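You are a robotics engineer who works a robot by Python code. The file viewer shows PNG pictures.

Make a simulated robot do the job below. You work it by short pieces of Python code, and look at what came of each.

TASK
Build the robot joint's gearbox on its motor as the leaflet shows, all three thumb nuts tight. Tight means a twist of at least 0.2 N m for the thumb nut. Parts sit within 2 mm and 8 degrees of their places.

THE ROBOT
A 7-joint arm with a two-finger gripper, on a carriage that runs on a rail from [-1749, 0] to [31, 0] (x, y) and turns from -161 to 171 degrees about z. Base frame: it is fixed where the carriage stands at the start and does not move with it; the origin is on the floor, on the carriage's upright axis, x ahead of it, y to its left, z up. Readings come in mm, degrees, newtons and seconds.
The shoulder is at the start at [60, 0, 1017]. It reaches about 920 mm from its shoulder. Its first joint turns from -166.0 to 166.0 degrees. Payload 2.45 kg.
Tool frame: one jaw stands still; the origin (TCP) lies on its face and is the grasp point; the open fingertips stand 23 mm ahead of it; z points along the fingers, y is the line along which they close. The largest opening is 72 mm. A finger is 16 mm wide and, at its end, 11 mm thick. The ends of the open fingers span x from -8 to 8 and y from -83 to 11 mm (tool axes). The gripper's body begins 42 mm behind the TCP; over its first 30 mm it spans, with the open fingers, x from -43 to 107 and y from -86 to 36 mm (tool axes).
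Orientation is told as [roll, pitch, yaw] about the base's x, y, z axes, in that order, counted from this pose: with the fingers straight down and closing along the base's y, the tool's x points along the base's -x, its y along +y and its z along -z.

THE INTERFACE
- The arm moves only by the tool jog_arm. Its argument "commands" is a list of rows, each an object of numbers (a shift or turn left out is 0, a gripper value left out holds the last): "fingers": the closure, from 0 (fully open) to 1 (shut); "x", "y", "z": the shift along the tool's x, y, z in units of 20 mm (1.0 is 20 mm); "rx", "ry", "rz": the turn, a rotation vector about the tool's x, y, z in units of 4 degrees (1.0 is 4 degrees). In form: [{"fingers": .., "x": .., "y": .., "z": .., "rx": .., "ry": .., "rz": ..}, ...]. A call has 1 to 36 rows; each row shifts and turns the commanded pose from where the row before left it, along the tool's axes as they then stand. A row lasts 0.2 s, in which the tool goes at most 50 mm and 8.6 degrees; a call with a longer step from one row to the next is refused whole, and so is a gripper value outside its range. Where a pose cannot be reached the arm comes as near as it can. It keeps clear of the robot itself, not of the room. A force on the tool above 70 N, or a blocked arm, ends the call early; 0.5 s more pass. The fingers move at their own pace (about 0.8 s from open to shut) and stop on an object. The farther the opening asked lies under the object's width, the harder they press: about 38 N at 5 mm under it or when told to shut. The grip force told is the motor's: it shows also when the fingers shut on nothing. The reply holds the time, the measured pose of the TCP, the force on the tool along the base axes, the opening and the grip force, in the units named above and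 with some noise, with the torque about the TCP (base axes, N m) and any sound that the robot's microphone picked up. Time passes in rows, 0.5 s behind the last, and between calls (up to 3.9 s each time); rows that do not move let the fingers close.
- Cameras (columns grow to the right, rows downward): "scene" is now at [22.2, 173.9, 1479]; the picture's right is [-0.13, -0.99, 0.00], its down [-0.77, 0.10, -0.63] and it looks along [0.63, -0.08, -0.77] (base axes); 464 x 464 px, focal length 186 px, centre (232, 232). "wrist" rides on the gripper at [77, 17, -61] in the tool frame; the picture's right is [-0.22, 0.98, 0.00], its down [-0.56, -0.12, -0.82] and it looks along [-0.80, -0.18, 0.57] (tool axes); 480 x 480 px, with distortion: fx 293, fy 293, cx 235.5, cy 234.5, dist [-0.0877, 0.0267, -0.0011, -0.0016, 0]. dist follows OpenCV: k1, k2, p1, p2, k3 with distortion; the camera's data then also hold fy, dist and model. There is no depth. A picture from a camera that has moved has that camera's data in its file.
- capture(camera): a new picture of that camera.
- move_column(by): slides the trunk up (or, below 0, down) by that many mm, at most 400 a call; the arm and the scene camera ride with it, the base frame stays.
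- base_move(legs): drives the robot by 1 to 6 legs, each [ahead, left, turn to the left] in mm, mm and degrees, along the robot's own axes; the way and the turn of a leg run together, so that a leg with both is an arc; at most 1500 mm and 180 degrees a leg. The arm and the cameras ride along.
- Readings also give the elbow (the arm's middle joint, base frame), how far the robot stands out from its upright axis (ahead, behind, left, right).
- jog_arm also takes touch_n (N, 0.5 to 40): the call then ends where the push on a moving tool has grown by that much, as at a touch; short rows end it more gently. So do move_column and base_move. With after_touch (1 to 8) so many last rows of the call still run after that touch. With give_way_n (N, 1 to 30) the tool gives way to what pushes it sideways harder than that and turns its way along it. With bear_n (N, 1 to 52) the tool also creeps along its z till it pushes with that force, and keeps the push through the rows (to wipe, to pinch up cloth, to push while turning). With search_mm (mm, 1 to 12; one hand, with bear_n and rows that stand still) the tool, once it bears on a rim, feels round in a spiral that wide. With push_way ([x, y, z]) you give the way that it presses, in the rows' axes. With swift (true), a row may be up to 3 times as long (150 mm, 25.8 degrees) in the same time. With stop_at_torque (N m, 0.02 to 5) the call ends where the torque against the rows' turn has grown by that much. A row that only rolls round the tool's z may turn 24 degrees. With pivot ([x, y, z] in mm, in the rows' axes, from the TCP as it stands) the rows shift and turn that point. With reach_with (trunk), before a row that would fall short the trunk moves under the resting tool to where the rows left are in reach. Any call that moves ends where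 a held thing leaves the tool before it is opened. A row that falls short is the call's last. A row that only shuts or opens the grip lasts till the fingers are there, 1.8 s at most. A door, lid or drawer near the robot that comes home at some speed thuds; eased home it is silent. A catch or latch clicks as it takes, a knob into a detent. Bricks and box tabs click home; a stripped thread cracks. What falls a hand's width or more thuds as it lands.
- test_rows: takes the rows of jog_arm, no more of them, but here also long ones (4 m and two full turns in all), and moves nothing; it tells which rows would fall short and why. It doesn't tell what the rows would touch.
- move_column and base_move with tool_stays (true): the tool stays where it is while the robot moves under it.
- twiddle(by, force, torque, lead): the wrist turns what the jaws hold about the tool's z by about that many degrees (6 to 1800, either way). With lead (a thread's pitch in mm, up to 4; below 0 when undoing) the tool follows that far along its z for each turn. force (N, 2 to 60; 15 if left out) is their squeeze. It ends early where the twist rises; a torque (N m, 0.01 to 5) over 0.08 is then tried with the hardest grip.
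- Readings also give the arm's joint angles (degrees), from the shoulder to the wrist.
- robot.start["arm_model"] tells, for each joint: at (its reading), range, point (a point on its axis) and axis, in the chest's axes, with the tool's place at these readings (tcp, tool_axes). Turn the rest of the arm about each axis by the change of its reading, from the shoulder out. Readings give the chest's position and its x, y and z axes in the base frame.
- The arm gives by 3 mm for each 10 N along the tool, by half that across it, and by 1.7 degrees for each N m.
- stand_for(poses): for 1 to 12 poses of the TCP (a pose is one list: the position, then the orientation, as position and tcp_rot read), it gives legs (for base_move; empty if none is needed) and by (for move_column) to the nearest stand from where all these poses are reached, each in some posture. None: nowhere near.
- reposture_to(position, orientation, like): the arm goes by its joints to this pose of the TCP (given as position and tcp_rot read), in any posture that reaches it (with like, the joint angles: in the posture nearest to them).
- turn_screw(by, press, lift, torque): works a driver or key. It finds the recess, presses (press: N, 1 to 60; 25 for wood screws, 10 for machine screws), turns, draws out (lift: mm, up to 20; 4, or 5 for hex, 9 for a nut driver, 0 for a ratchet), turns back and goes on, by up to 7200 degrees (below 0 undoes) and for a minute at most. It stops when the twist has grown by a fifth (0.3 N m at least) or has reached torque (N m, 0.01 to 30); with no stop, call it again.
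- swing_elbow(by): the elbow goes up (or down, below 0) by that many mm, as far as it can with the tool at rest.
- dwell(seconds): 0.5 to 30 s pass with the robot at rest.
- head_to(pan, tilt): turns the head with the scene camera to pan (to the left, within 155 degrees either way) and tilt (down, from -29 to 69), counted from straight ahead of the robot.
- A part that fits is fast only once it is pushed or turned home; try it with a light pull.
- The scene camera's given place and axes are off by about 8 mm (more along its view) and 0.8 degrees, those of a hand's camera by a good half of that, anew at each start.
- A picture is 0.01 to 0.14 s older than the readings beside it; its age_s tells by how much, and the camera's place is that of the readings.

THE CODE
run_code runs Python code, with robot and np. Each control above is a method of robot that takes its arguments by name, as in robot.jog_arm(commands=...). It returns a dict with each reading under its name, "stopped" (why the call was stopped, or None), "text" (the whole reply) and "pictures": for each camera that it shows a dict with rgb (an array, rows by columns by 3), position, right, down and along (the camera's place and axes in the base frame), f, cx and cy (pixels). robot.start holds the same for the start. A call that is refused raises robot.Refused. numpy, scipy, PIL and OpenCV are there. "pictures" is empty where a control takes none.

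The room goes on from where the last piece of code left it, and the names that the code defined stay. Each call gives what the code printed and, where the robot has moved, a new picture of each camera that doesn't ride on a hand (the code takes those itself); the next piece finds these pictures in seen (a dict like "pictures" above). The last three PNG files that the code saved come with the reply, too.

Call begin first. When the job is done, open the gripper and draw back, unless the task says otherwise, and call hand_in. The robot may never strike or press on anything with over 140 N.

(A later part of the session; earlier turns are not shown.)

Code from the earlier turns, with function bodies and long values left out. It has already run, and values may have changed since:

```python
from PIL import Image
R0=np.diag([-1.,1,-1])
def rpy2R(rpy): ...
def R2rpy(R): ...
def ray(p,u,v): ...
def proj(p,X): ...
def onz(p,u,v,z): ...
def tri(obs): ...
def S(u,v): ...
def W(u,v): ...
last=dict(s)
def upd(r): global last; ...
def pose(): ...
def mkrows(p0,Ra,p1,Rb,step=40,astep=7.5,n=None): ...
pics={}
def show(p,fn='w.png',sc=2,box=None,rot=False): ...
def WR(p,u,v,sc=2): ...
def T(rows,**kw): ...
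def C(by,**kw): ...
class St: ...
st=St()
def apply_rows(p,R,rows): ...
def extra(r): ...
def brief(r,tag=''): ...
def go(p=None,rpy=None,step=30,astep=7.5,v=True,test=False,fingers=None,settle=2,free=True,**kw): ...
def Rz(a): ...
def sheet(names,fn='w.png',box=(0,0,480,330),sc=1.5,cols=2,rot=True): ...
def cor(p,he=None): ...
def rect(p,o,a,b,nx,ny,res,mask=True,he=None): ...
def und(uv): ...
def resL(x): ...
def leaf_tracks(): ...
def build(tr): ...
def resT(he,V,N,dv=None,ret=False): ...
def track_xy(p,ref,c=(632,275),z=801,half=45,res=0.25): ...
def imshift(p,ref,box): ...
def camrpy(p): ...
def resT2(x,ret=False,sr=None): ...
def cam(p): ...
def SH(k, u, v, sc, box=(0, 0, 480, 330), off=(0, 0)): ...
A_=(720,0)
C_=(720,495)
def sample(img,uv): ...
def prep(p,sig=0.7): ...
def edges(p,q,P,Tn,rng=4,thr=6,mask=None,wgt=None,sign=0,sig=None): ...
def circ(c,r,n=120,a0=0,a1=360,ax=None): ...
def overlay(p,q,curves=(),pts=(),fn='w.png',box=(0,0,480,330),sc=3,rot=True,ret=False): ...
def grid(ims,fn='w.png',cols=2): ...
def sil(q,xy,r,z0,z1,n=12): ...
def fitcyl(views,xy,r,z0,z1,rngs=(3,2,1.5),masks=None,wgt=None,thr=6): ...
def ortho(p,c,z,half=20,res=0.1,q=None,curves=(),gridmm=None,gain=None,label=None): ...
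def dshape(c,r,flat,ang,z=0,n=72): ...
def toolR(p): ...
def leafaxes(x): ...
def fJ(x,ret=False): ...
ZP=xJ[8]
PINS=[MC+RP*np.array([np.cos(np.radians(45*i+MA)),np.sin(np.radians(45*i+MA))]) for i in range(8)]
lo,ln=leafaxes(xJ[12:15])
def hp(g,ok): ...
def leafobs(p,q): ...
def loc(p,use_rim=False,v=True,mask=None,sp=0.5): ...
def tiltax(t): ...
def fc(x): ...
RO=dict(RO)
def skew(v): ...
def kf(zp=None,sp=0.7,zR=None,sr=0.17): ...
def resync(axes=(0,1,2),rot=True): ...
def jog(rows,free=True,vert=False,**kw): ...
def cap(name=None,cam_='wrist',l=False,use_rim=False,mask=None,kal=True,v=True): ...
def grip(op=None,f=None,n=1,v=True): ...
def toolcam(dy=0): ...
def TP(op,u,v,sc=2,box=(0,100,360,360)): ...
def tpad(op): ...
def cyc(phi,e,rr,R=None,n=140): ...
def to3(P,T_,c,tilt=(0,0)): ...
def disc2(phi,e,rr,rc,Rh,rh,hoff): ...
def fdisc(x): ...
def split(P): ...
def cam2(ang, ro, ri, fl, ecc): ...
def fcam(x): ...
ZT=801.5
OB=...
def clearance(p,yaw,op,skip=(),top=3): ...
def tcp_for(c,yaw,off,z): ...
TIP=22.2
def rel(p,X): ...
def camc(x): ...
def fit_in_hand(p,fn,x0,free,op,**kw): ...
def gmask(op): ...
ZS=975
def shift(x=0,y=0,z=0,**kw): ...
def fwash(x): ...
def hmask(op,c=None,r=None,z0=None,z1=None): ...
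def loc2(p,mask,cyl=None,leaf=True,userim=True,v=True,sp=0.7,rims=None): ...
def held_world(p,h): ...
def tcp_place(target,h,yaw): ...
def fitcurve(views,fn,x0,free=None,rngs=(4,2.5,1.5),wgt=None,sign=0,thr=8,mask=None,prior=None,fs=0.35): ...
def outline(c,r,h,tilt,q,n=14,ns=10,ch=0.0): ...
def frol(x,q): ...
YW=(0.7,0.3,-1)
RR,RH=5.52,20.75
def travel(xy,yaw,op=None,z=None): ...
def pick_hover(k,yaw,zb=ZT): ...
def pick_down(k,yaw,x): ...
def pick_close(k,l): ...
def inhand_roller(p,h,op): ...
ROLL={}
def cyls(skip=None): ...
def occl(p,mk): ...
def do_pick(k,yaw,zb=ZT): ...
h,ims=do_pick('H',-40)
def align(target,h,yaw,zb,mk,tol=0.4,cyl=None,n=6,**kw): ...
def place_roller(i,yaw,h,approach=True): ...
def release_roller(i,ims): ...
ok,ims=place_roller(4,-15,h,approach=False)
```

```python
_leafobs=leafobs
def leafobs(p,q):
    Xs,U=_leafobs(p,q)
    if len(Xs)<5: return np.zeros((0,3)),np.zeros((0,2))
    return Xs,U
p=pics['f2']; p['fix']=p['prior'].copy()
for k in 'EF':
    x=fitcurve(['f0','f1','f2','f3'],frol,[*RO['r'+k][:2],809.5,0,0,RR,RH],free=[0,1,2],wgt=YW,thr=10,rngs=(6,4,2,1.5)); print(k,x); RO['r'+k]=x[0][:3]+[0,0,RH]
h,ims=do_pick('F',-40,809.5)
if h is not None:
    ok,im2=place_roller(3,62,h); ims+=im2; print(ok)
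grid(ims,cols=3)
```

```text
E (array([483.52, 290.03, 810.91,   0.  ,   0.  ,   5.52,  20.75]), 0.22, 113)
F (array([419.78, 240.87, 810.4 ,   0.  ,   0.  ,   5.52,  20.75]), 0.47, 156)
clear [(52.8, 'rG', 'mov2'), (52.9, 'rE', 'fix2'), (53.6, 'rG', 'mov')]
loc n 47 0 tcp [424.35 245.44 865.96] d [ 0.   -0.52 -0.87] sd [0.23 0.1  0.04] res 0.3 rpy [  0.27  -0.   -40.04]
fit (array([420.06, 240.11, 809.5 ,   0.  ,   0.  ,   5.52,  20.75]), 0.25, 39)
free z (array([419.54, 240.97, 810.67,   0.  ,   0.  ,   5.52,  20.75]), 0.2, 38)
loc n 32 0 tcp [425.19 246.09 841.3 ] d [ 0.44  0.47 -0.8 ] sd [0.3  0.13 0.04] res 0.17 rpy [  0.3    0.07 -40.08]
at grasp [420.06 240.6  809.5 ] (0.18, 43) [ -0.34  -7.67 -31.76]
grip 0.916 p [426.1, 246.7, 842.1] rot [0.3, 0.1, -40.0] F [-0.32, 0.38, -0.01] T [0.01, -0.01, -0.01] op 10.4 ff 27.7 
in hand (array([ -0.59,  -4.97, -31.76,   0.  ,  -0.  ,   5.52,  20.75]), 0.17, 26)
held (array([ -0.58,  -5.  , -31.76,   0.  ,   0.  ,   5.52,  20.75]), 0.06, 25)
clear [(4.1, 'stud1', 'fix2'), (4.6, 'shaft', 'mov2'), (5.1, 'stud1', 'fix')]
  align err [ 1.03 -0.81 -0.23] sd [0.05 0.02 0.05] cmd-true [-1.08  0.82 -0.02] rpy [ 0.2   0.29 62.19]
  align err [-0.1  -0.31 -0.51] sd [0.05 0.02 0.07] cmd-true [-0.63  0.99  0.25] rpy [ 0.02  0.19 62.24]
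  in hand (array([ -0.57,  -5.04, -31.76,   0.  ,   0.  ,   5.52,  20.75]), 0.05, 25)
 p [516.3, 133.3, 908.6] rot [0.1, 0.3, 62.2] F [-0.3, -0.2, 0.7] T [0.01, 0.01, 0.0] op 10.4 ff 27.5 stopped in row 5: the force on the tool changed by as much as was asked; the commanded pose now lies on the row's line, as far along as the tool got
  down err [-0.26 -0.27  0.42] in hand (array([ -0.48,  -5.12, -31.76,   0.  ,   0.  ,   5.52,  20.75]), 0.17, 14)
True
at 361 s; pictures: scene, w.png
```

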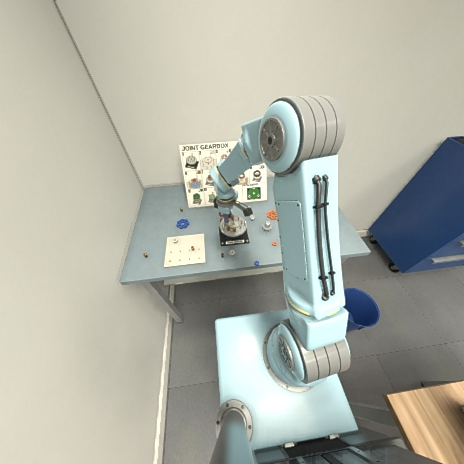

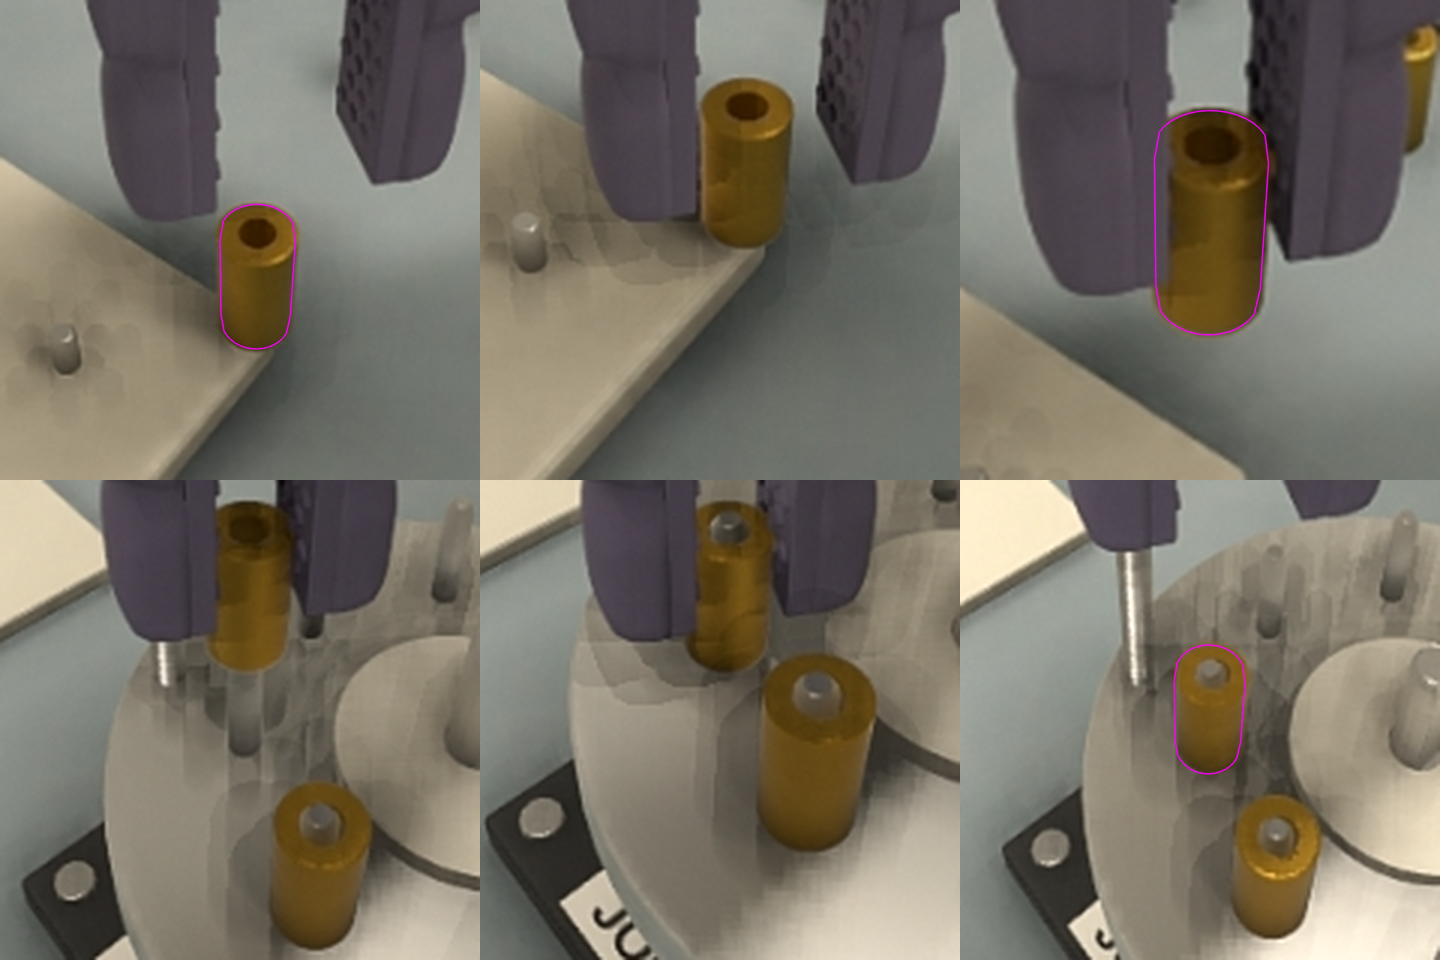

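```python
OB['peg1']=(478.5,302,2.5,818); OB['peg2']=(478.5,260,2.5,818)
print(tri([SH('f0',205,205,1.5),SH('f1',894,229,1.5,off=A_),SH('f3',1019,724,1.5,off=C_)]))
h,ims=do_pick('E',-45,809.7)
if h is not None:
    ok,im2=place_roller(5,-62,h); ims+=im2; print(ok)
grid(ims,cols=3)
```

```text
(array([482.02, 304.04, 817.31]), [0.37, 0.44, 0.57])
clear [(2.2, 'peg1', 'fix'), (7.4, 'peg2', 'mov'), (14.9, 'peg1', 'mov')]
loc n 38 0 tcp [487.96 294.97 866.61] d [-0.28 -0.58 -0.74] sd [0.21 0.12 0.04] res 0.13 rpy [ -0.14   0.09 -44.99]
fit (array([484.65, 289.37, 809.7 ,   0.  ,   0.  ,   5.52,  20.75]), 0.04, 38)
free z (array([484.69, 289.3 , 809.59,   0.  ,   0.  ,   5.52,  20.75]), 0.04, 38)
loc n 25 0 tcp [489.67 294.02 841.77] d [ 0.18 -0.41 -0.34] sd [0.28 0.16 0.05] res 0.22 rpy [ -0.23  -0.02 -45.06]
at grasp [484.59 289.89 809.7 ] (0.22, 33) [ -0.67  -6.39 -32.1 ]
grip 0.916 p [490.6, 294.6, 842.8] rot [-0.1, 0.0, -45.0] F [-0.14, 0.04, -0.04] T [0.0, 0.0, -0.02] op 10.0 ff 15.0 
in hand (array([ -0.5 ,  -5.24, -32.1 ,   0.01,   0.  ,   5.52,  20.75]), 0.02, 22)
held (array([ -0.44,  -5.24, -32.1 ,   0.  ,   0.  ,   5.52,  20.75]), 0.03, 21)
bad opening
at 375 s; pictures: scene, w.png
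```

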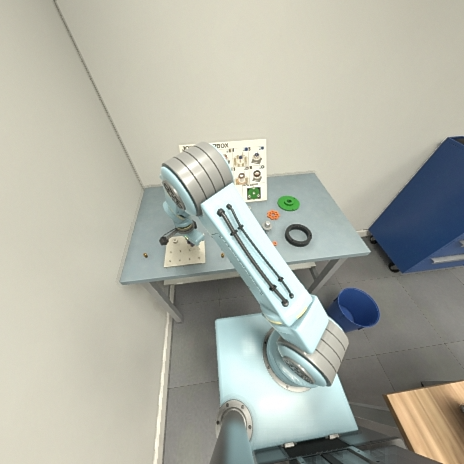

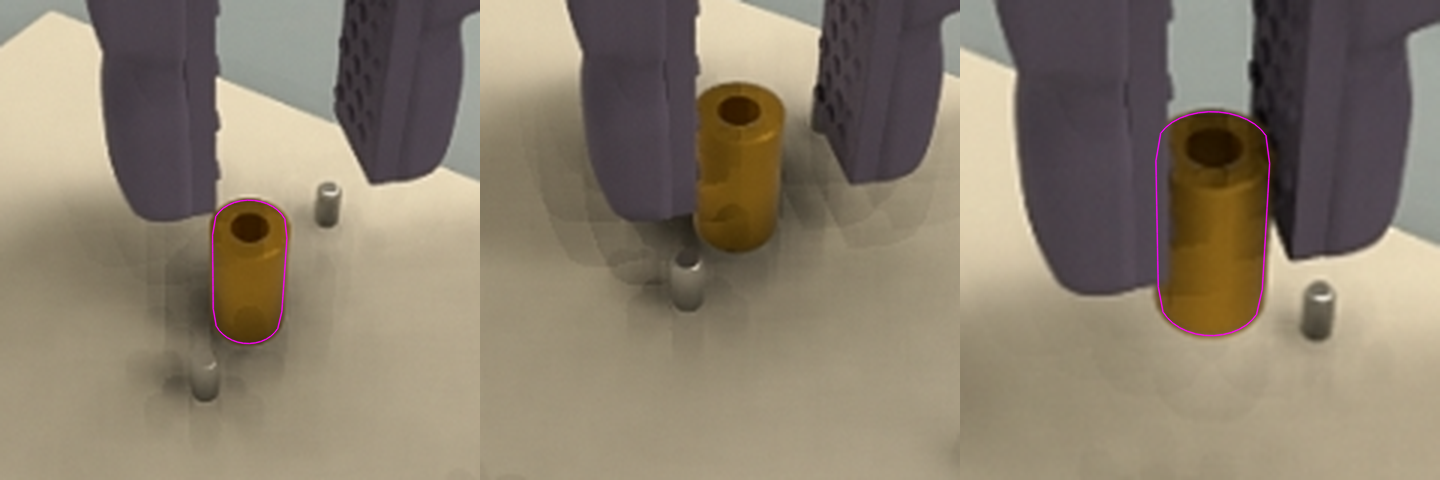

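```python
def do_pick(k,yaw,zb=ZT):
    p,x=pick_hover(k,yaw,zb); ims=[overlay(p,cam(p),[frol(x,cam(p))[0]],box=(150,80,310,240),sc=3,ret=True)]
    if np.linalg.norm(x[:2]-RO['r'+k][:2])>4: print('far from expected'); grid(ims); return None,ims
    p,l=pick_down(k,yaw,x); ims.append(overlay(p,cam(p),[],box=(150,80,310,240),sc=3,ret=True))
    if not(abs(l[0])<1.8 and -10<l[1]<-5.3): print('bad grasp pose'); grid(ims); return None,ims
    h,i3=pick_close(k,l); ims.append(i3)
    p=cap(); h=inhand_roller(p,h,10.8); print('held',h)
    if not 9<last['opening']<12.5: print('bad opening'); return None,ims
    return h[0],ims
ok,ims=place_roller(5,-62,[-0.46,-5.24,-32.1]); print(ok); grid(ims,cols=3)
```

```text
clear [(4.3, 'stud2', 'mov2'), (5.3, 'stud2', 'mov'), (9.7, 'shaft', 'fix2')]
 p [490.8, 288.0, 983.7] rot [-0.2, 0.0, -45.3] F [0.7, -0.6, 0.0] T [0.07, 0.01, 0.02] op 6.5 ff 0.1 stopped in row 2: the held thing left the tool; the commanded pose is now the measured one
  align err [ 0.57 -0.76  0.63] sd [0.04 0.03 0.03] cmd-true [-0.36 -0.05 -0.36] rpy [ -0.15   0.02 -45.16]
  align err [-0.51 -0.53  1.59] sd [0.04 0.03 0.03] cmd-true [ 0.27  0.23 -1.08] rpy [ -0.3    0.04 -45.16]
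  align err [ 0.6  -0.13 -0.  ] sd [0.04 0.03 0.04] cmd-true [-0.21  0.19  0.55] rpy [ -0.15  -0.09 -45.23]
  align err [-0.48 -0.18  0.69] sd [0.04 0.03 0.03] cmd-true [ 0.32  0.38 -0.17] rpy [ -0.25   0.04 -45.15]
Traceback (most recent call last):
  File "code49", line 3, in inhand_roller
    return fit_in_hand(p,frol,[*h[:3],0,0,RR,RH],[0,1],op,wgt=YW,thr=10,rngs=(3,2,1.5))
  File "code37", line 8, in fit_in_hand
    return fitcurve([pp],fn,x0,free=free,mask=gmask(op),**kw)
  File "code47", line 19, in fitcurve
    so=least_squares(f,x[free],loss='cauchy',f_scale=fs); x[free]=so.x
  File "code47", line 18, in f
    return np.concatenate(o)
           ~~~~~~~~~~~~~~^^^
ValueError: need at least one array to concatenate
at 385 s; pictures: scene
```

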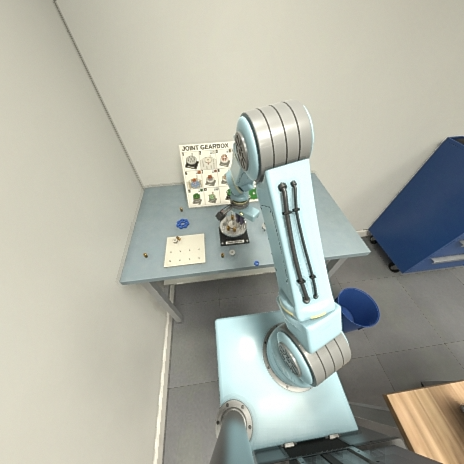

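```python
brief(last)
go([None,None,985]); 
go([470,330,960],[0,15,0]); p=cap('lost1',l=True)
show(p,'w.png',rot=True,box=(0,0,480,330),sc=3)
sc_=cap(cam_='scene'); Image.fromarray(sc_['rgb']).crop((110,170,350,300)).resize((1440,780),Image.LANCZOS).save('s.png')
```

```text
p [523.2, 83.9, 934.4] rot [-0.2, 0.0, -45.2] F [-0.22, 0.21, 0.25] T [0.03, -0.04, -0.02] op 6.5 ff 0.0 
 p [525.0, 82.5, 984.4] rot [-0.2, 0.0, -45.2] F [0.01, 0.16, 0.63] T [0.02, 0.03, -0.01] op 6.5 ff 0.0 
 p [470.5, 330.4, 961.5] rot [-0.1, 15.1, -0.2] F [-0.03, 0.38, -0.1] T [0.03, 0.0, 0.03] op 6.5 ff 0.0 
loc n 0 0 tcp [470.22 330.72 960.33] d [0. 0. 0.] sd [0.5 0.5 0.5] res None rpy [-0.15 14.98 -0.09]
at 388 s; pictures: scene, w.png, s.png
```

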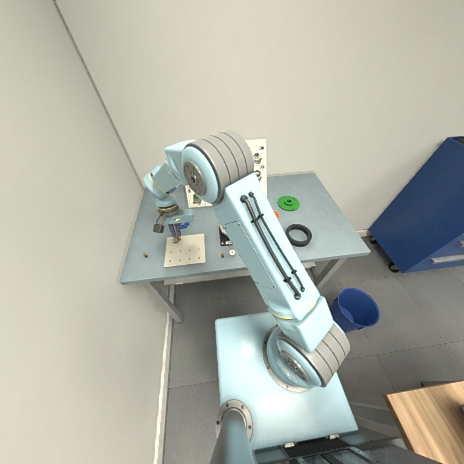

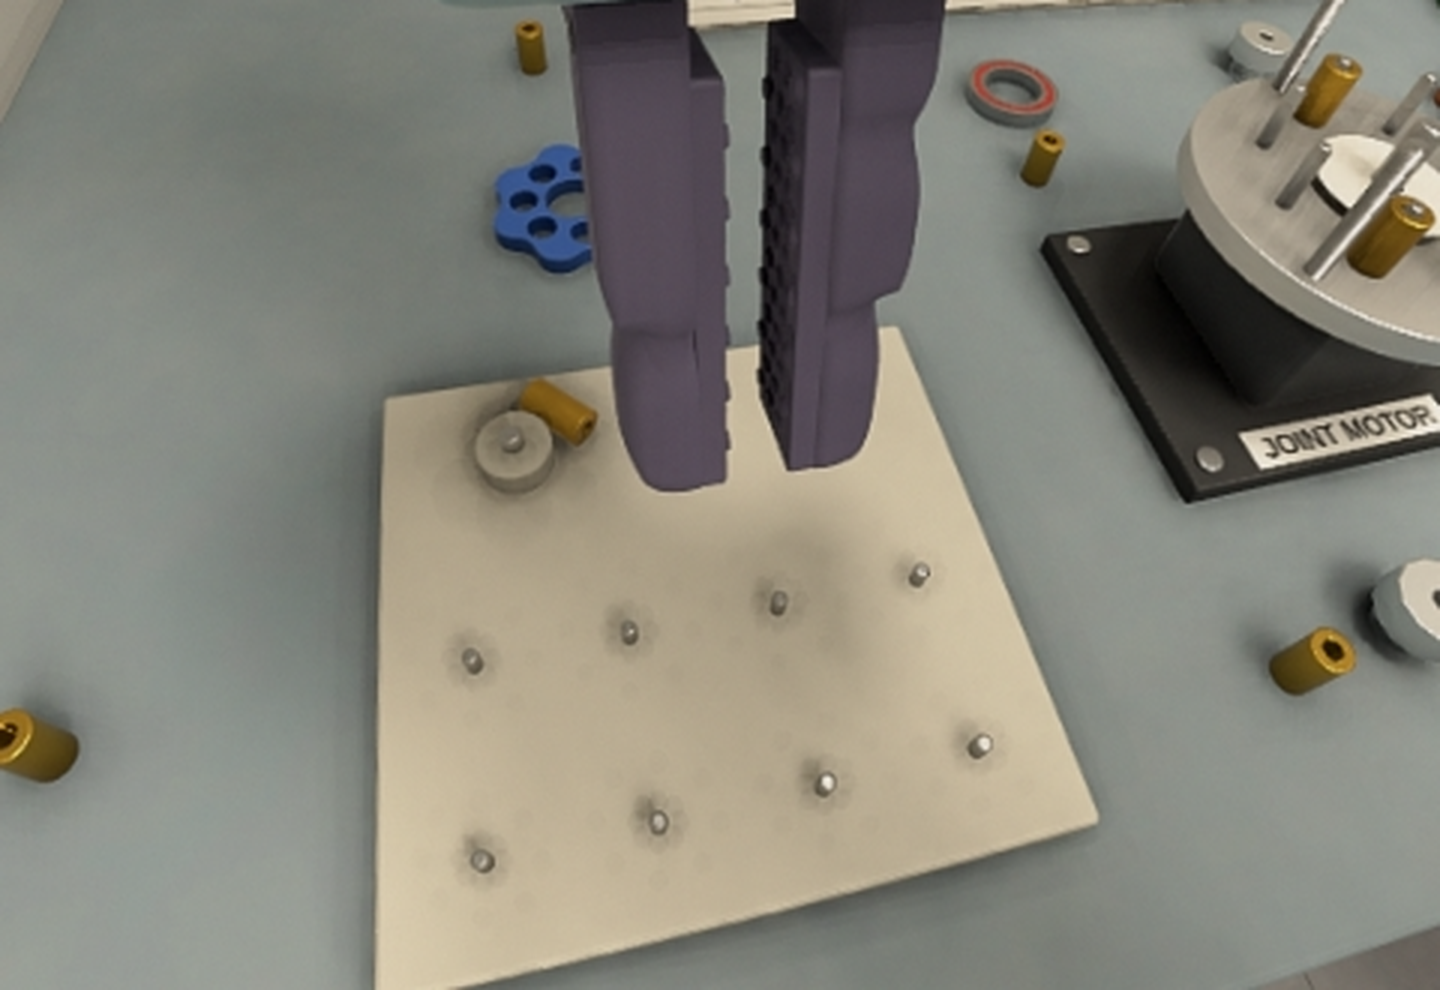

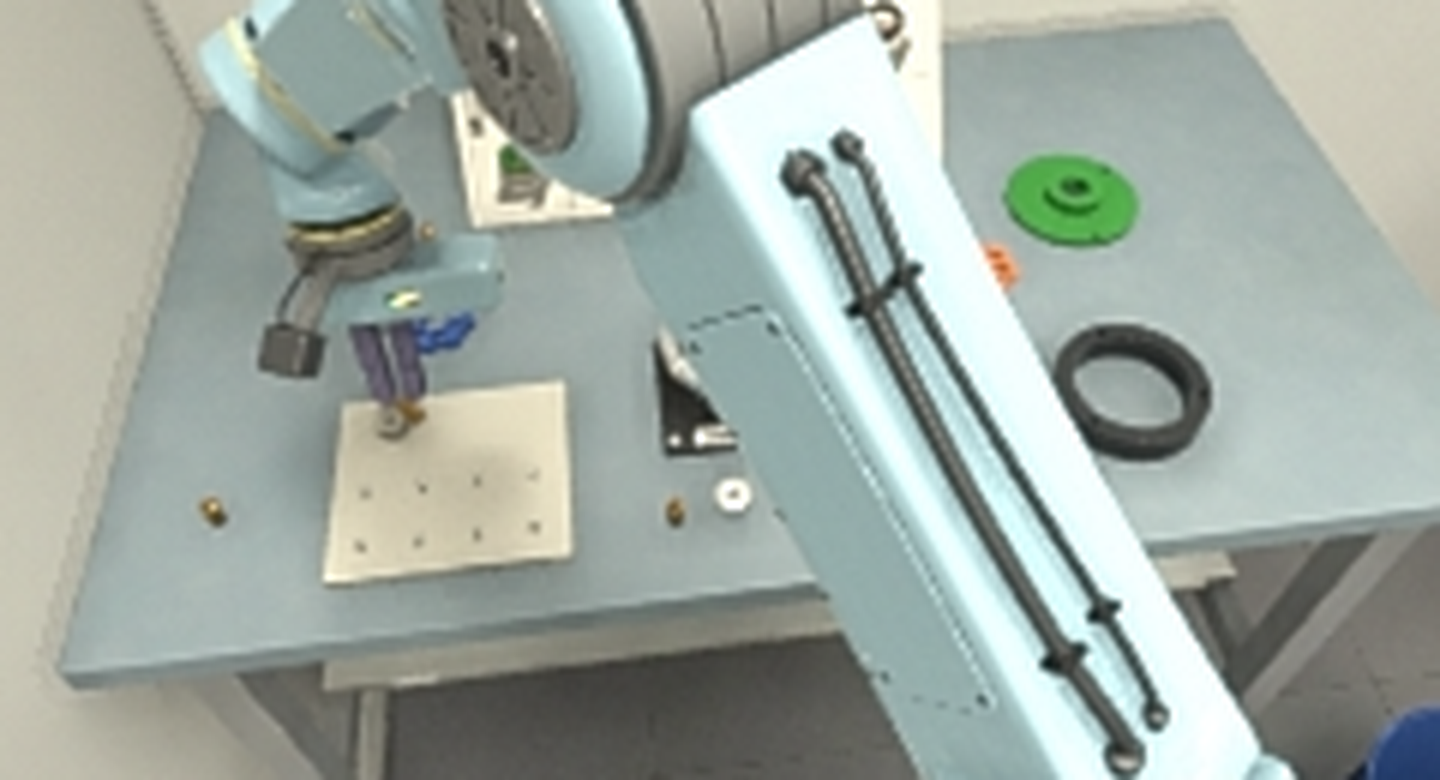

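```python
_go=go
def go(*a,**k):
    r=_go(*a,**k)
    if r.get('stopped') and not ('as much as was asked' in r['text'] and 'touch_n' in k): raise RuntimeError('stopped: '+str(r['stopped']))
    return r
def travel(xy,yaw,op=None,z=None):
    z=z or ZS; held=last['finger_force']>5 and last['opening']>2
    kw=dict(step=18,astep=5) if held else {}
    if st.p[2]<z-1: go([None,None,z],v=False,settle=1,**kw)
    y0=R2rpy(st.R)[2]
    if abs(yaw-y0)>170:
        go([(st.p[0]+xy[0])/2,(st.p[1]+xy[1])/2,z],[0,0,(yaw+y0)/2],v=False,settle=0,**kw)
    return go([xy[0],xy[1],z],[0,0,yaw],fingers=None if op is None else 1-op/71.8,v=False,**kw)
def pick_close(k,l):
    r=grip(0,n=2)
    go([None,None,st.p[2]+30],step=8,v=False); p=cap()
    h=fit_in_hand(p,frol,[l[0],-5.2,l[2],0,0,RR,RH],[0,1,3,4],r['opening'],wgt=YW,thr=10,rngs=(3,2,1.5),prior=lambda x:x[3:5]/0.03); print('in hand',h)
    OB.pop('r'+k,None)
    pp=fit_in_hand.p
    return h[0],overlay(pp,cam(pp),[frol(h[0],cam(pp))[0]],box=(170,120,290,240),sc=4,ret=True)
def do_pick(k,yaw,zb=ZT):
    p,x=pick_hover(k,yaw,zb); ims=[overlay(p,cam(p),[frol(x,cam(p))[0]],box=(150,80,310,240),sc=3,ret=True)]
    if np.linalg.norm(x[:2]-RO['r'+k][:2])>4: print('far from expected'); grid(ims); return None,ims
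    p,l=pick_down(k,yaw,x); ims.append(overlay(p,cam(p),[],box=(150,80,310,240),sc=3,ret=True))
    if not(abs(l[0])<1.8 and -10<l[1]<-5.3): print('bad grasp pose'); grid(ims); return None,ims
    h,i3=pick_close(k,l); ims.append(i3)
    p=cap(); h=inhand_roller(p,h,10.8); print('held',h)
    if not 8<last['opening']<12.5: print('bad opening'); return None,ims
    return h[0],ims
OB['rE']=(557,365,12,822)
go([470,300,ZS],[0,0,0],v=False)
h,ims=do_pick('G',-95)
if h is not None:
    ok,im2=place_roller(5,-62,h); ims+=im2; print(ok)
grid(ims,cols=3)
```

```text
clear [(12.5, 'motor', 'body'), (19.1, 'n3', 'fix2'), (19.2, 'n3', 'fix')]
loc n 0 0 tcp [444.76 164.46 858.77] d [0. 0. 0.] sd [0.5 0.5 0.5] res None rpy [  0.12   0.01 -95.01]
fit (array([436.84, 165.37, 801.5 ,   0.  ,   0.  ,   5.52,  20.75]), 0.2, 23)
free z (array([437.65, 167.22, 803.65,   0.  ,   0.  ,   5.52,  20.75]), 0.07, 23)
loc n 0 0 tcp [444.42 164.57 833.61] d [0. 0. 0.] sd [0.5 0.5 0.5] res None rpy [  0.03  -0.01 -95.05]
at grasp [436.86 165.62 801.5 ] (0.12, 18) [ -0.39  -7.64 -32.11]
grip 1.000 p [444.5, 164.8, 834.1] rot [0.1, 0.0, -95.1] F [0.1, 0.04, -0.14] T [-0.04, -0.02, 0.03] op 10.6 ff 37.4 
in hand (array([ -0.68,  -5.3 , -32.11,   0.01,  -0.  ,   5.52,  20.75]), 0.04, 26)
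held (array([ -0.61,  -5.32, -32.11,   0.  ,   0.  ,   5.52,  20.75]), 0.12, 26)
clear [(4.2, 'stud2', 'mov2'), (5.2, 'stud2', 'mov'), (9.6, 'shaft', 'fix2')]
  align err [0.06 0.1  0.2 ] sd [0.03 0.03 0.05] cmd-true [-0.19 -0.04 -0.2 ] rpy [ -0.15   0.18 -61.97]
  in hand (array([ -0.68,  -5.33, -32.11,   0.  ,   0.  ,   5.52,  20.75]), 0.13, 21)
 p [526.6, 81.2, 908.6] rot [-0.2, 0.1, -61.9] F [0.3, 0.1, -0.1] T [0.0, 0.0, -0.01] op 10.6 ff 38.1 stopped in row 6: the force on the tool changed by as much as was asked; the commanded pose now lies on the row's line, as far along as the tool got
  down err [ 0.23 -0.11  0.19] in hand (array([ -0.38,  -5.39, -32.11,   0.  ,   0.  ,   5.52,  20.75]), 0.07, 13)
True
at 415 s; pictures: scene, w.png
```

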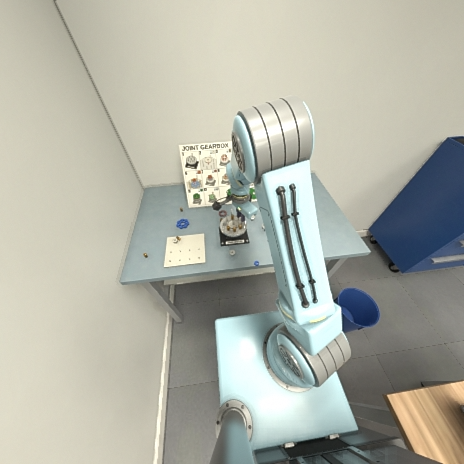

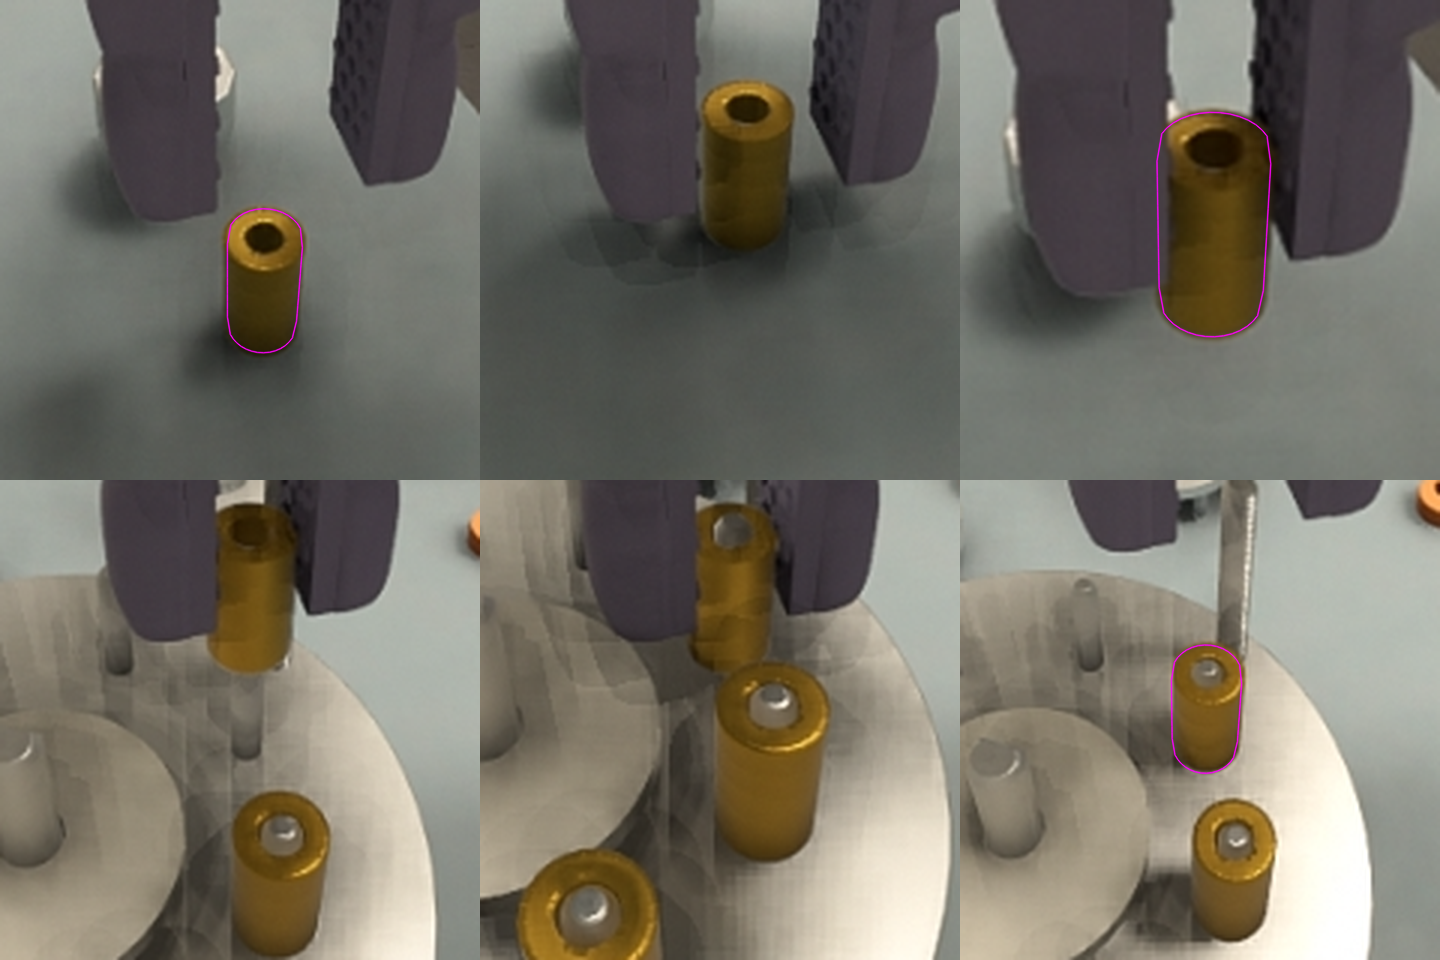

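```python
print(onz(*SH('t3',85,2,3),ZT),onz(*SH('t3',2,385,3),ZT))
print(tri([SH('t3',238,725,3),SH('lost1',8,731,3)]))
x=fitcurve(['t3','d90','m90','lost1'],frol,[480,491,ZT,0,0,RR,RH],free=[0,1],wgt=YW,thr=10,rngs=(6,4,2,1.5)); print(x); RO['rD']=x[0][:3]+[0,0,RH]
go([None,None,ZS],v=False)
go(tcp_for(RO['rD'],0,7,833),[0,0,0],test=True)
h,ims=do_pick('D',0)
print(last['joint angles'],last['elbow'],last['stands out'])
if h is not None:
    ok,im2=place_roller(1,-45,h); ims+=im2; print(ok)
grid(ims,cols=3)
```

```text
[767.88 581.73 801.5 ] [594.24 578.38 801.5 ]
(array([481.57, 489.91, 823.9 ]), [1.31, 1.31])
(array([480.93, 491.82, 801.5 ,   0.  ,   0.  ,   5.52,  20.75]), 0.26, 154)
every row is in reach
clear [(53.1, 'post', 'body'), (70.8, 'rE', 'body'), (89.1, 'post', 'mov2')]
loc n 0 0 tcp [481.93 498.95 858.89] d [0. 0. 0.] sd [0.5 0.5 0.5] res None rpy [-0.09  0.16 -0.47]
fit (array([481.38, 490.8 , 801.5 ,   0.  ,   0.  ,   5.52,  20.75]), 0.26, 44)
free z (array([480.29, 491.15, 803.06,   0.  ,   0.  ,   5.52,  20.75]), 0.17, 44)
loc n 0 0 tcp [481.43 497.59 833.93] d [0. 0. 0.] sd [0.5 0.5 0.5] res None rpy [-0.05  0.15 -0.51]
at grasp [481.43 490.75 801.5 ] (0.2, 28) [  0.15  -6.81 -32.44]
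grip 1.000 p [481.6, 498.2, 834.4] rot [0.0, 0.1, -0.1] F [0.05, 0.01, -0.09] T [0.0, 0.0, 0.03] op 10.3 ff 38.2 
in hand (array([  0.07,  -5.26, -32.44,   0.01,  -0.  ,   5.52,  20.75]), 0.1, 27)
held (array([  0.11,  -5.28, -32.44,   0.  ,   0.  ,   5.52,  20.75]), 0.19, 24)
[-50.1, 58.1, -0.9, 66.8, -16.5, 64.7, 31.5] [296.5, 282.1, 1196.9] [544.0, 1959.0, 561.0, 218.0]
clear [(6.2, 'shaft', 'mov2'), (10.2, 'shaft', 'mov'), (11.1, 'pin0', 'mov2')]
  align err [-0.53 -0.37 -0.24] sd [0.02 0.03 0.03] cmd-true [0.54 0.22 0.12] rpy [ -0.12  -0.02 -44.87]
  align err [-0.19  0.8   0.5 ] sd [0.02 0.03 0.03] cmd-true [ 0.62 -0.58 -0.59] rpy [ -0.13   0.01 -44.84]
  align err [-0.36 -0.43 -0.22] sd [0.03 0.03 0.04] cmd-true [0.98 0.02 0.21] rpy [ -0.14  -0.17 -44.87]
  align err [-0.31 -0.42 -0.26] sd [0.03 0.03 0.04] cmd-true [1.17 0.41 0.3 ] rpy [ -0.14  -0.17 -44.86]
  in hand (array([  0.08,  -5.33, -32.44,   0.  ,   0.  ,   5.52,  20.75]), 0.09, 22)
 p [575.8, 134.1, 909.9] rot [-0.1, -0.2, -44.9] F [-0.5, 0.2, 0.2] T [0.02, 0.02, -0.04] op 9.9 ff 38.0 stopped in row 7: the force on the tool changed by as much as was asked; the commanded pose now lies on the row's line, as far along as the tool got
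  down err [ 0.21 -0.76 -0.2 ] in hand (array([ -0.23,  -3.84, -32.44,   0.  ,   0.  ,   5.52,  20.75]), 0.0, 2)
True
at 447 s; pictures: scene, w.png
```

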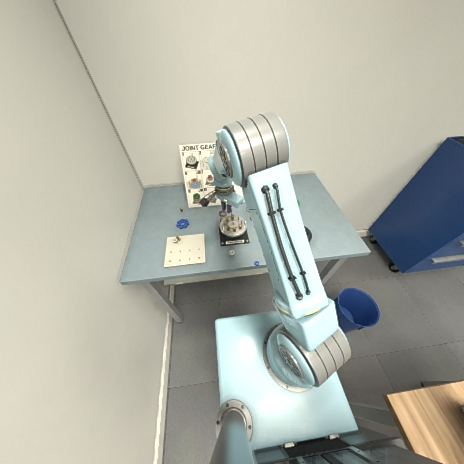

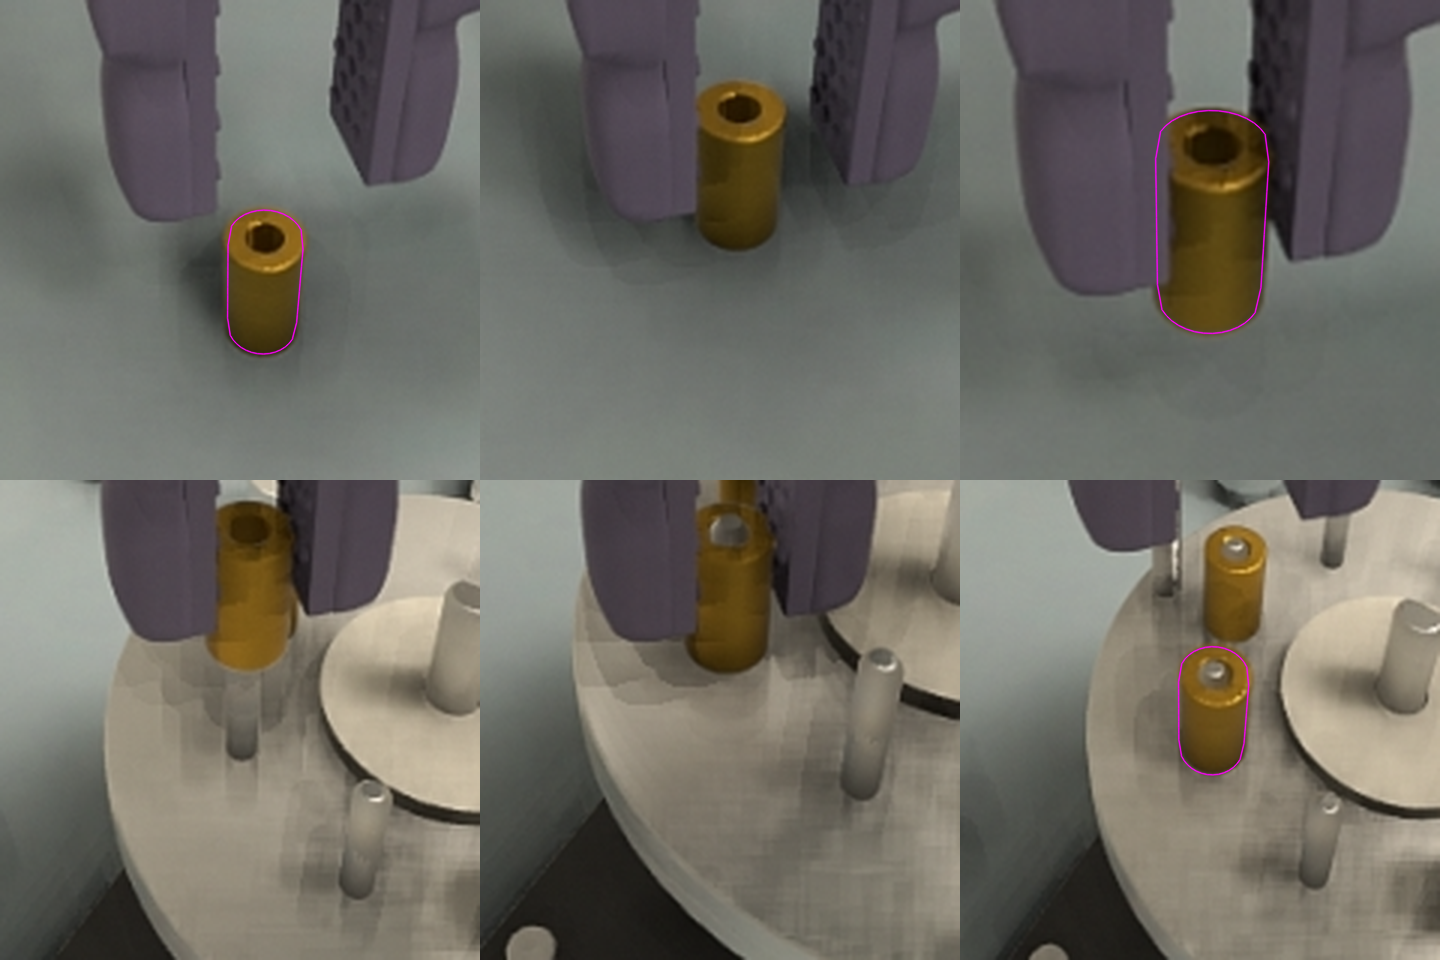

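```python
RO['rC']=np.array([639.8,152.4,822.2])
for y in list(range(100,181,10))+list(range(-170,-109,10)):
    print(y,clearance(tcp_for(RO['rC'],y,7,833.7),y,19,skip=('rC',),top=2))
x=fitcurve(['t2','d0','d90','d135','e0','e2','touch0','touch1','lost1'],frol,[742.6,351.3,ZT,0,0,RR,RH],free=[0,1],wgt=YW,thr=10,rngs=(6,4,2,1.5)); print(x); RO['rA']=x[0][:3]+[0,0,RH]
for pit in [0,-10,-15,-20,-25]:
    print(pit,robot.stand_for(poses=[[742,358,834,0,pit,0],[735,358,870,0,pit,0]])['text'])
```

```text
100 [(-4.0, 'motor', 'cam'), (-0.2, 'motor', 'body')]
110 [(3.6, 'motor', 'body'), (3.7, 'motor', 'cam')]
120 [(4.2, 'motor', 'body'), (8.7, 'mbase1', 'fix')]
130 [(1.7, 'motor', 'body'), (9.1, 'mbase1', 'fix')]
140 [(-2.0, 'motor', 'body'), (10.2, 'mbase1', 'fix')]
150 [(-2.0, 'motor', 'body'), (5.7, 'pin1', 'body')]
160 [(-2.0, 'motor', 'body'), (7.7, 'pin1', 'body')]
170 [(-2.0, 'motor', 'body'), (8.4, 'stud0', 'body')]
180 [(-2.0, 'motor', 'body'), (1.7, 'stud0', 'body')]
-170 [(-0.2, 'motor', 'body'), (4.2, 'stud0', 'body')]
-160 [(3.6, 'motor', 'body'), (10.4, 'stud0', 'body')]
-150 [(4.2, 'motor', 'body'), (14.8, 'stud0', 'body')]
-140 [(1.7, 'motor', 'body'), (11.6, 'mbase1', 'mov')]
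-130 [(-2.0, 'motor', 'body'), (8.3, 'mbase1', 'mov')]
-120 [(-2.0, 'motor', 'body'), (4.5, 'pin1', 'body')]
-110 [(-4.7, 'pin1', 'body'), (-2.0, 'motor', 'body')]
(array([743.35, 351.61, 801.5 ,   0.  ,   0.  ,   5.52,  20.75]), 0.24, 329)
0 legs: None
by: None
-10 legs: None
by: None
-15 legs: [[28.2, 0.0, 0.0], [0.0, 0.0, 30.0]]
by: 0.0
-20 legs: [[28.2, 0.0, 0.0]]
by: 0.0
-25 legs: [[28.2, 0.0, 0.0]]
by: 0.0
at 447 s; pictures: scene
```

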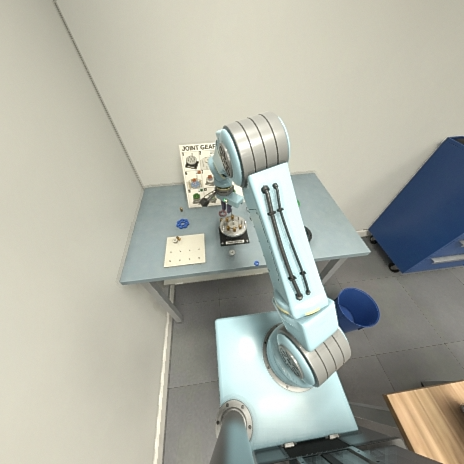

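```python
GH=12
def pick_hover(k,yaw,zb=ZT):
    c=RO['r'+k]; zg=zb+GH+TIP
    print('clear',clearance(tcp_for(c,yaw,7,zg),yaw,19,skip=('r'+k,)))
    travel(tcp_for(c,yaw,7,0),yaw,19)
    go([None,None,zg+60],v=False,settle=0)
    r=go([None,None,zg+25],v=False,step=5,touch_n=3,vert=True); assert not r['stopped']
    p=cap(l=True)
    x=fitcurve([p],frol,[*c[:2],zb,0,0,RR,RH],free=[0,1],wgt=YW,thr=10,rngs=(7,4,2,1.5)); print('fit',x)
    return p,x[0]
def pick_down(k,yaw,x):
    zg=x[2]+GH+TIP
    r=go(tcp_for(x,yaw,7,zg+12),step=4,v=False,settle=0,touch_n=2.5,vert=True); assert not r['stopped']
    r=go([None,None,zg],step=3,touch_n=2.5,vert=True,v=False,settle=3)
    assert not r['stopped']
    p=cap(l=True); x2=fitcurve([p],frol,x,free=[0,1],wgt=YW,thr=10,rngs=(4,2,1.5)); l=R0@rel(p,x2[0][:3]); print('at grasp',x2[0][:3],x2[1:],l)
    return p,l
go([None,None,ZS],v=False)
go(tcp_for(RO['rC'],-153,7,836),[0,0,-153],test=True)
h,ims=do_pick('C',-153)
print(last['joint angles'])
if h is not None:
    ok,im2=place_roller(2,0,h); ims+=im2; print(ok)
grid(ims,cols=3)
```

```text
every row is in reach
clear [(4.4, 'motor', 'body'), (13.6, 'stud0', 'body'), (16.6, 'mbase1', 'mov')]
loc n 0 0 tcp [643.2  146.03 860.55] d [0. 0. 0.] sd [0.5 0.5 0.5] res None rpy [  -0.09    0.19 -153.06]
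fit (array([638.13, 152.66, 801.5 ,   0.  ,   0.  ,   5.52,  20.75]), 0.21, 26)
loc n 0 0 tcp [641.79 146.59 836.18] d [0. 0. 0.] sd [0.5 0.5 0.5] res None rpy [  -0.16    0.16 -153.02]
at grasp [638.76 152.55 801.5 ] (0.06, 14) [  0.09  -6.59 -34.7 ]
grip 1.000 p [641.8, 147.0, 836.2] rot [0.0, 0.3, -153.0] F [-0.16, -0.06, -0.03] T [-0.01, -0.01, 0.01] op 10.3 ff 37.6 
in hand (array([ -0.73,  -5.46, -34.7 ,   0.08,  -0.  ,   5.52,  20.75]), 0.12, 26)
held (array([ -0.41,  -5.53, -34.7 ,   0.  ,   0.  ,   5.52,  20.75]), 0.2, 26)
[-36.0, 57.1, -38.8, 83.1, 23.4, 63.5, 121.7]
clear [(6.8, 'shaft', 'mov2'), (10.4, 'shaft', 'mov'), (10.8, 'pin1', 'mov')]
  align err [-0.07  0.56 -0.67] sd [0.03 0.03 0.03] cmd-true [ 0.16 -0.45  0.57] rpy [-0.06 -0.11 -0.06]
  align err [-0.12 -0.28 -0.52] sd [0.04 0.03 0.04] cmd-true [ 0.21 -0.03  0.34] rpy [-0.11 -0.22 -0.1 ]
  in hand (array([ -0.4 ,  -5.51, -34.7 ,   0.  ,   0.  ,   5.52,  20.75]), 0.21, 24)
 p [547.0, 146.3, 910.3] rot [-0.1, -0.2, -0.1] F [-0.5, -0.7, 0.1] T [0.02, 0.0, 0.04] op 10.3 ff 38.3 stopped in row 6: the force on the tool changed by as much as was asked; the commanded pose now lies on the row's line, as far along as the tool got
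  down err [ 0.16 -0.23 -0.58] in hand (array([  0.65,  -5.97, -34.7 ,   0.  ,   0.  ,   5.52,  20.75]), 0.13, 6)
True
at 481 s; pictures: scene, w.png
```

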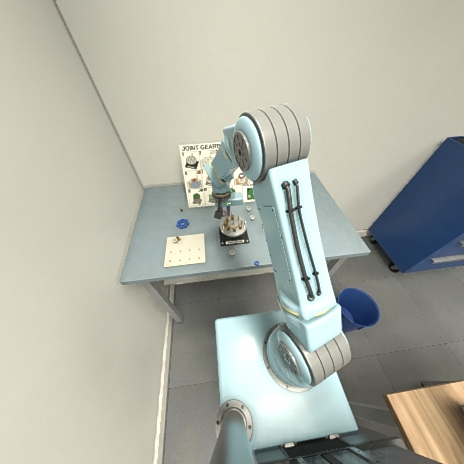

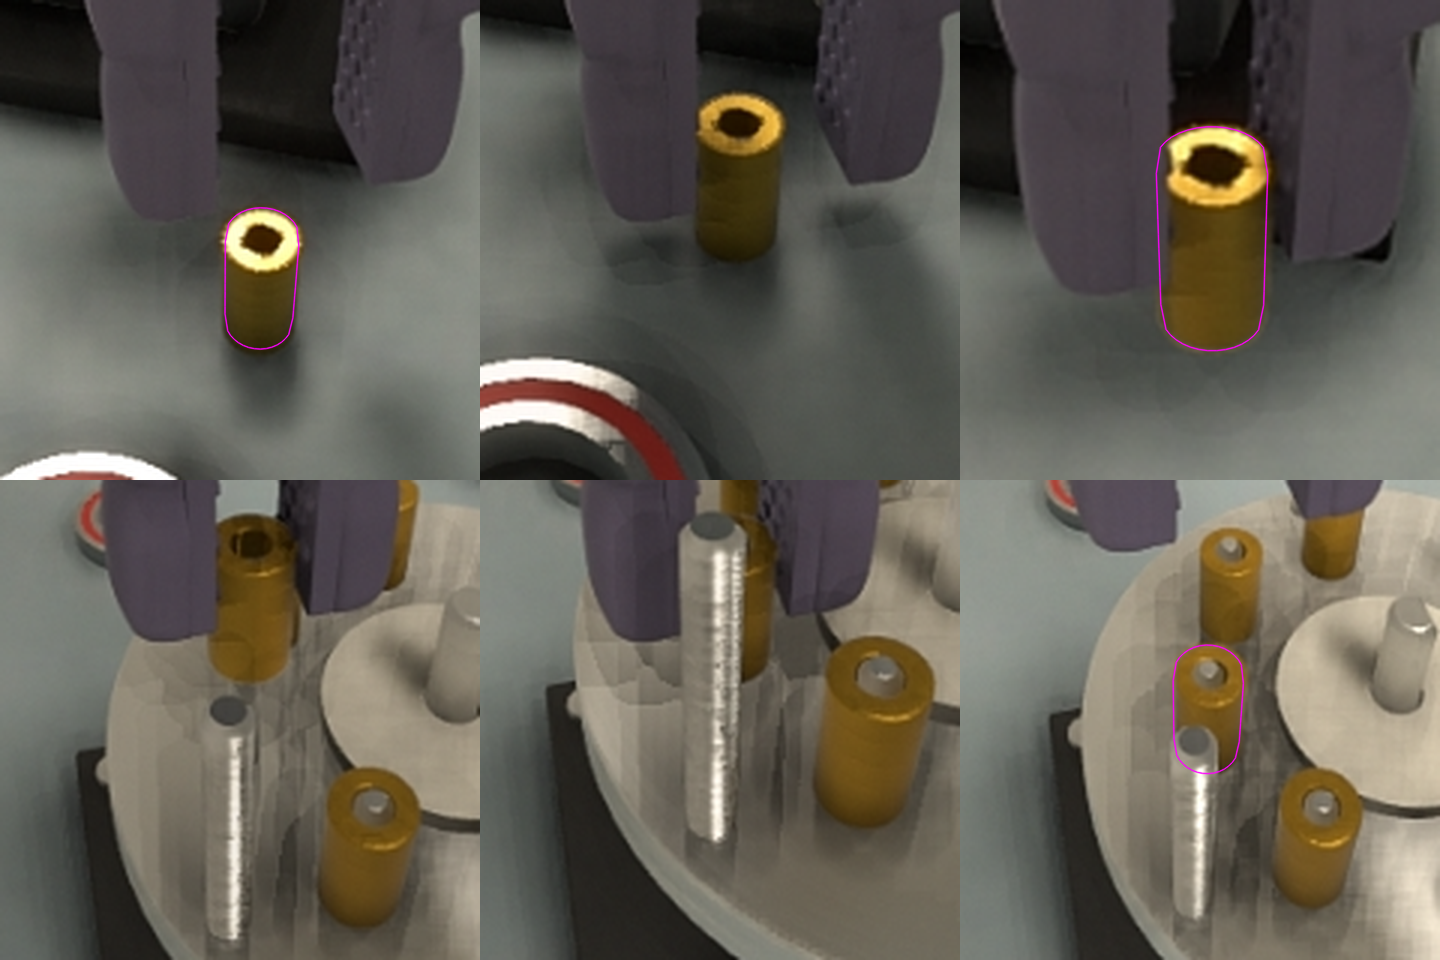

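```python
def boxpts(x0,x1,y0,y1,z0,z1,s=4):
    g=[np.linspace(a,b,max(2,int((b-a)/s)+1)) for a,b in ((x0,x1),(y0,y1),(z0,z1))]
    P=np.stack(np.meshgrid(*g,indexing='ij'),-1).reshape(-1,3)
    return P[(P[:,0]==x0)|(P[:,0]==x1)|(P[:,1]==y0)|(P[:,1]==y1)|(P[:,2]==z0)|(P[:,2]==z1)]
def clear3(p,R,op,skip=(),top=4):
    if np.ndim(R)==1: R=rpy2R(R)
    B={'fix':np.vstack([boxpts(-8,8,0,11,5,22.2,2),boxpts(-9,9,0,15,-42,5,2)]),'mov':np.vstack([boxpts(-8,8,-op-11,-op,5,22.2,2),boxpts(-9,9,-op-15,-op,-42,5,2)]),
       'body':boxpts(-43,45,-86,36,-110,-42),'cam':boxpts(45,110,-15,45,-100,-40),'wrist':boxpts(-55,55,-55,55,-240,-110,8)}
    out=[]
    for nm,P in B.items():
        X=np.array(p)+P@R.T
        out.append((round(float(X[:,2].min()-ZT),1),'table',nm))
        intray=(X[:,0]>420)&(X[:,0]<571)&(X[:,1]>239)&(X[:,1]<411)
        if intray.any(): out.append((round(float(X[intray,2].min()-809.6),1),'tray',nm))
        dl=(X-lo)@ln; dy=np.maximum(np.maximum(X[:,1]-316,-110-X[:,1]),0); out.append((round(float(np.where(dy>0,np.hypot(np.maximum(dl,0),dy),dl).min()),1),'leaflet',nm))
        out.append((round(float(578-X[:,1].max()),1),'wall',nm))
        for k,(x,y,r,zt) in OB.items():
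            if k in skip: continue
            dh=np.hypot(X[:,0]-x,X[:,1]-y)-r; dz=X[:,2]-zt
            d=np.where((dh>0)&(dz>0),np.hypot(dh,dz),np.maximum(dh,dz)); out.append((round(float(d.min()),1),k,nm))
    return sorted(out)[:top]
def tcp_at(X,rpy,l): return np.array(X,float)-rpy2R(rpy)@np.array(l,float)
go([None,None,ZS],v=False); travel((640,330),0,19)
cA=np.array([743.35,351.6,ZT+15.5])
for rpy in ([0,-20,10],[0,-22,15],[0,-25,10],[0,-25,20],[0,-28,10]):
    t=tcp_at(cA,rpy,[0,-7,15]); print(rpy,t,clear3(t,rpy,19,skip=('rA',))); go(t,rpy,test=True)
```

```text
[0, -20, 10] [737.08 357.6  831.1 ] [(6.0, 'table', 'fix'), (6.0, 'table', 'mov'), (15.1, 'leaflet', 'mov'), (21.6, 'bdisc', 'cam')]
every row is in reach
[0, -22, 15] [736.11 356.91 830.91] [(5.8, 'table', 'fix'), (5.8, 'table', 'mov'), (15.6, 'leaflet', 'mov'), (17.3, 'bdisc', 'cam')]
every row is in reach
[0, -25, 10] [735.89 357.39 830.59] [(5.6, 'table', 'fix'), (5.6, 'table', 'mov'), (10.9, 'bdisc', 'cam'), (15.2, 'leaflet', 'mov')]
every row is in reach
[0, -25, 20] [735.   356.01 830.59] [(5.6, 'table', 'fix'), (5.6, 'table', 'mov'), (10.9, 'bdisc', 'cam'), (15.5, 'leaflet', 'mov')]
every row is in reach
[0, -28, 10] [735.2  357.27 830.24] [(4.4, 'bdisc', 'cam'), (5.4, 'table', 'fix'), (5.4, 'table', 'mov'), (12.4, 'table', 'cam')]
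every row is in reach
at 484 s; pictures: scene
```

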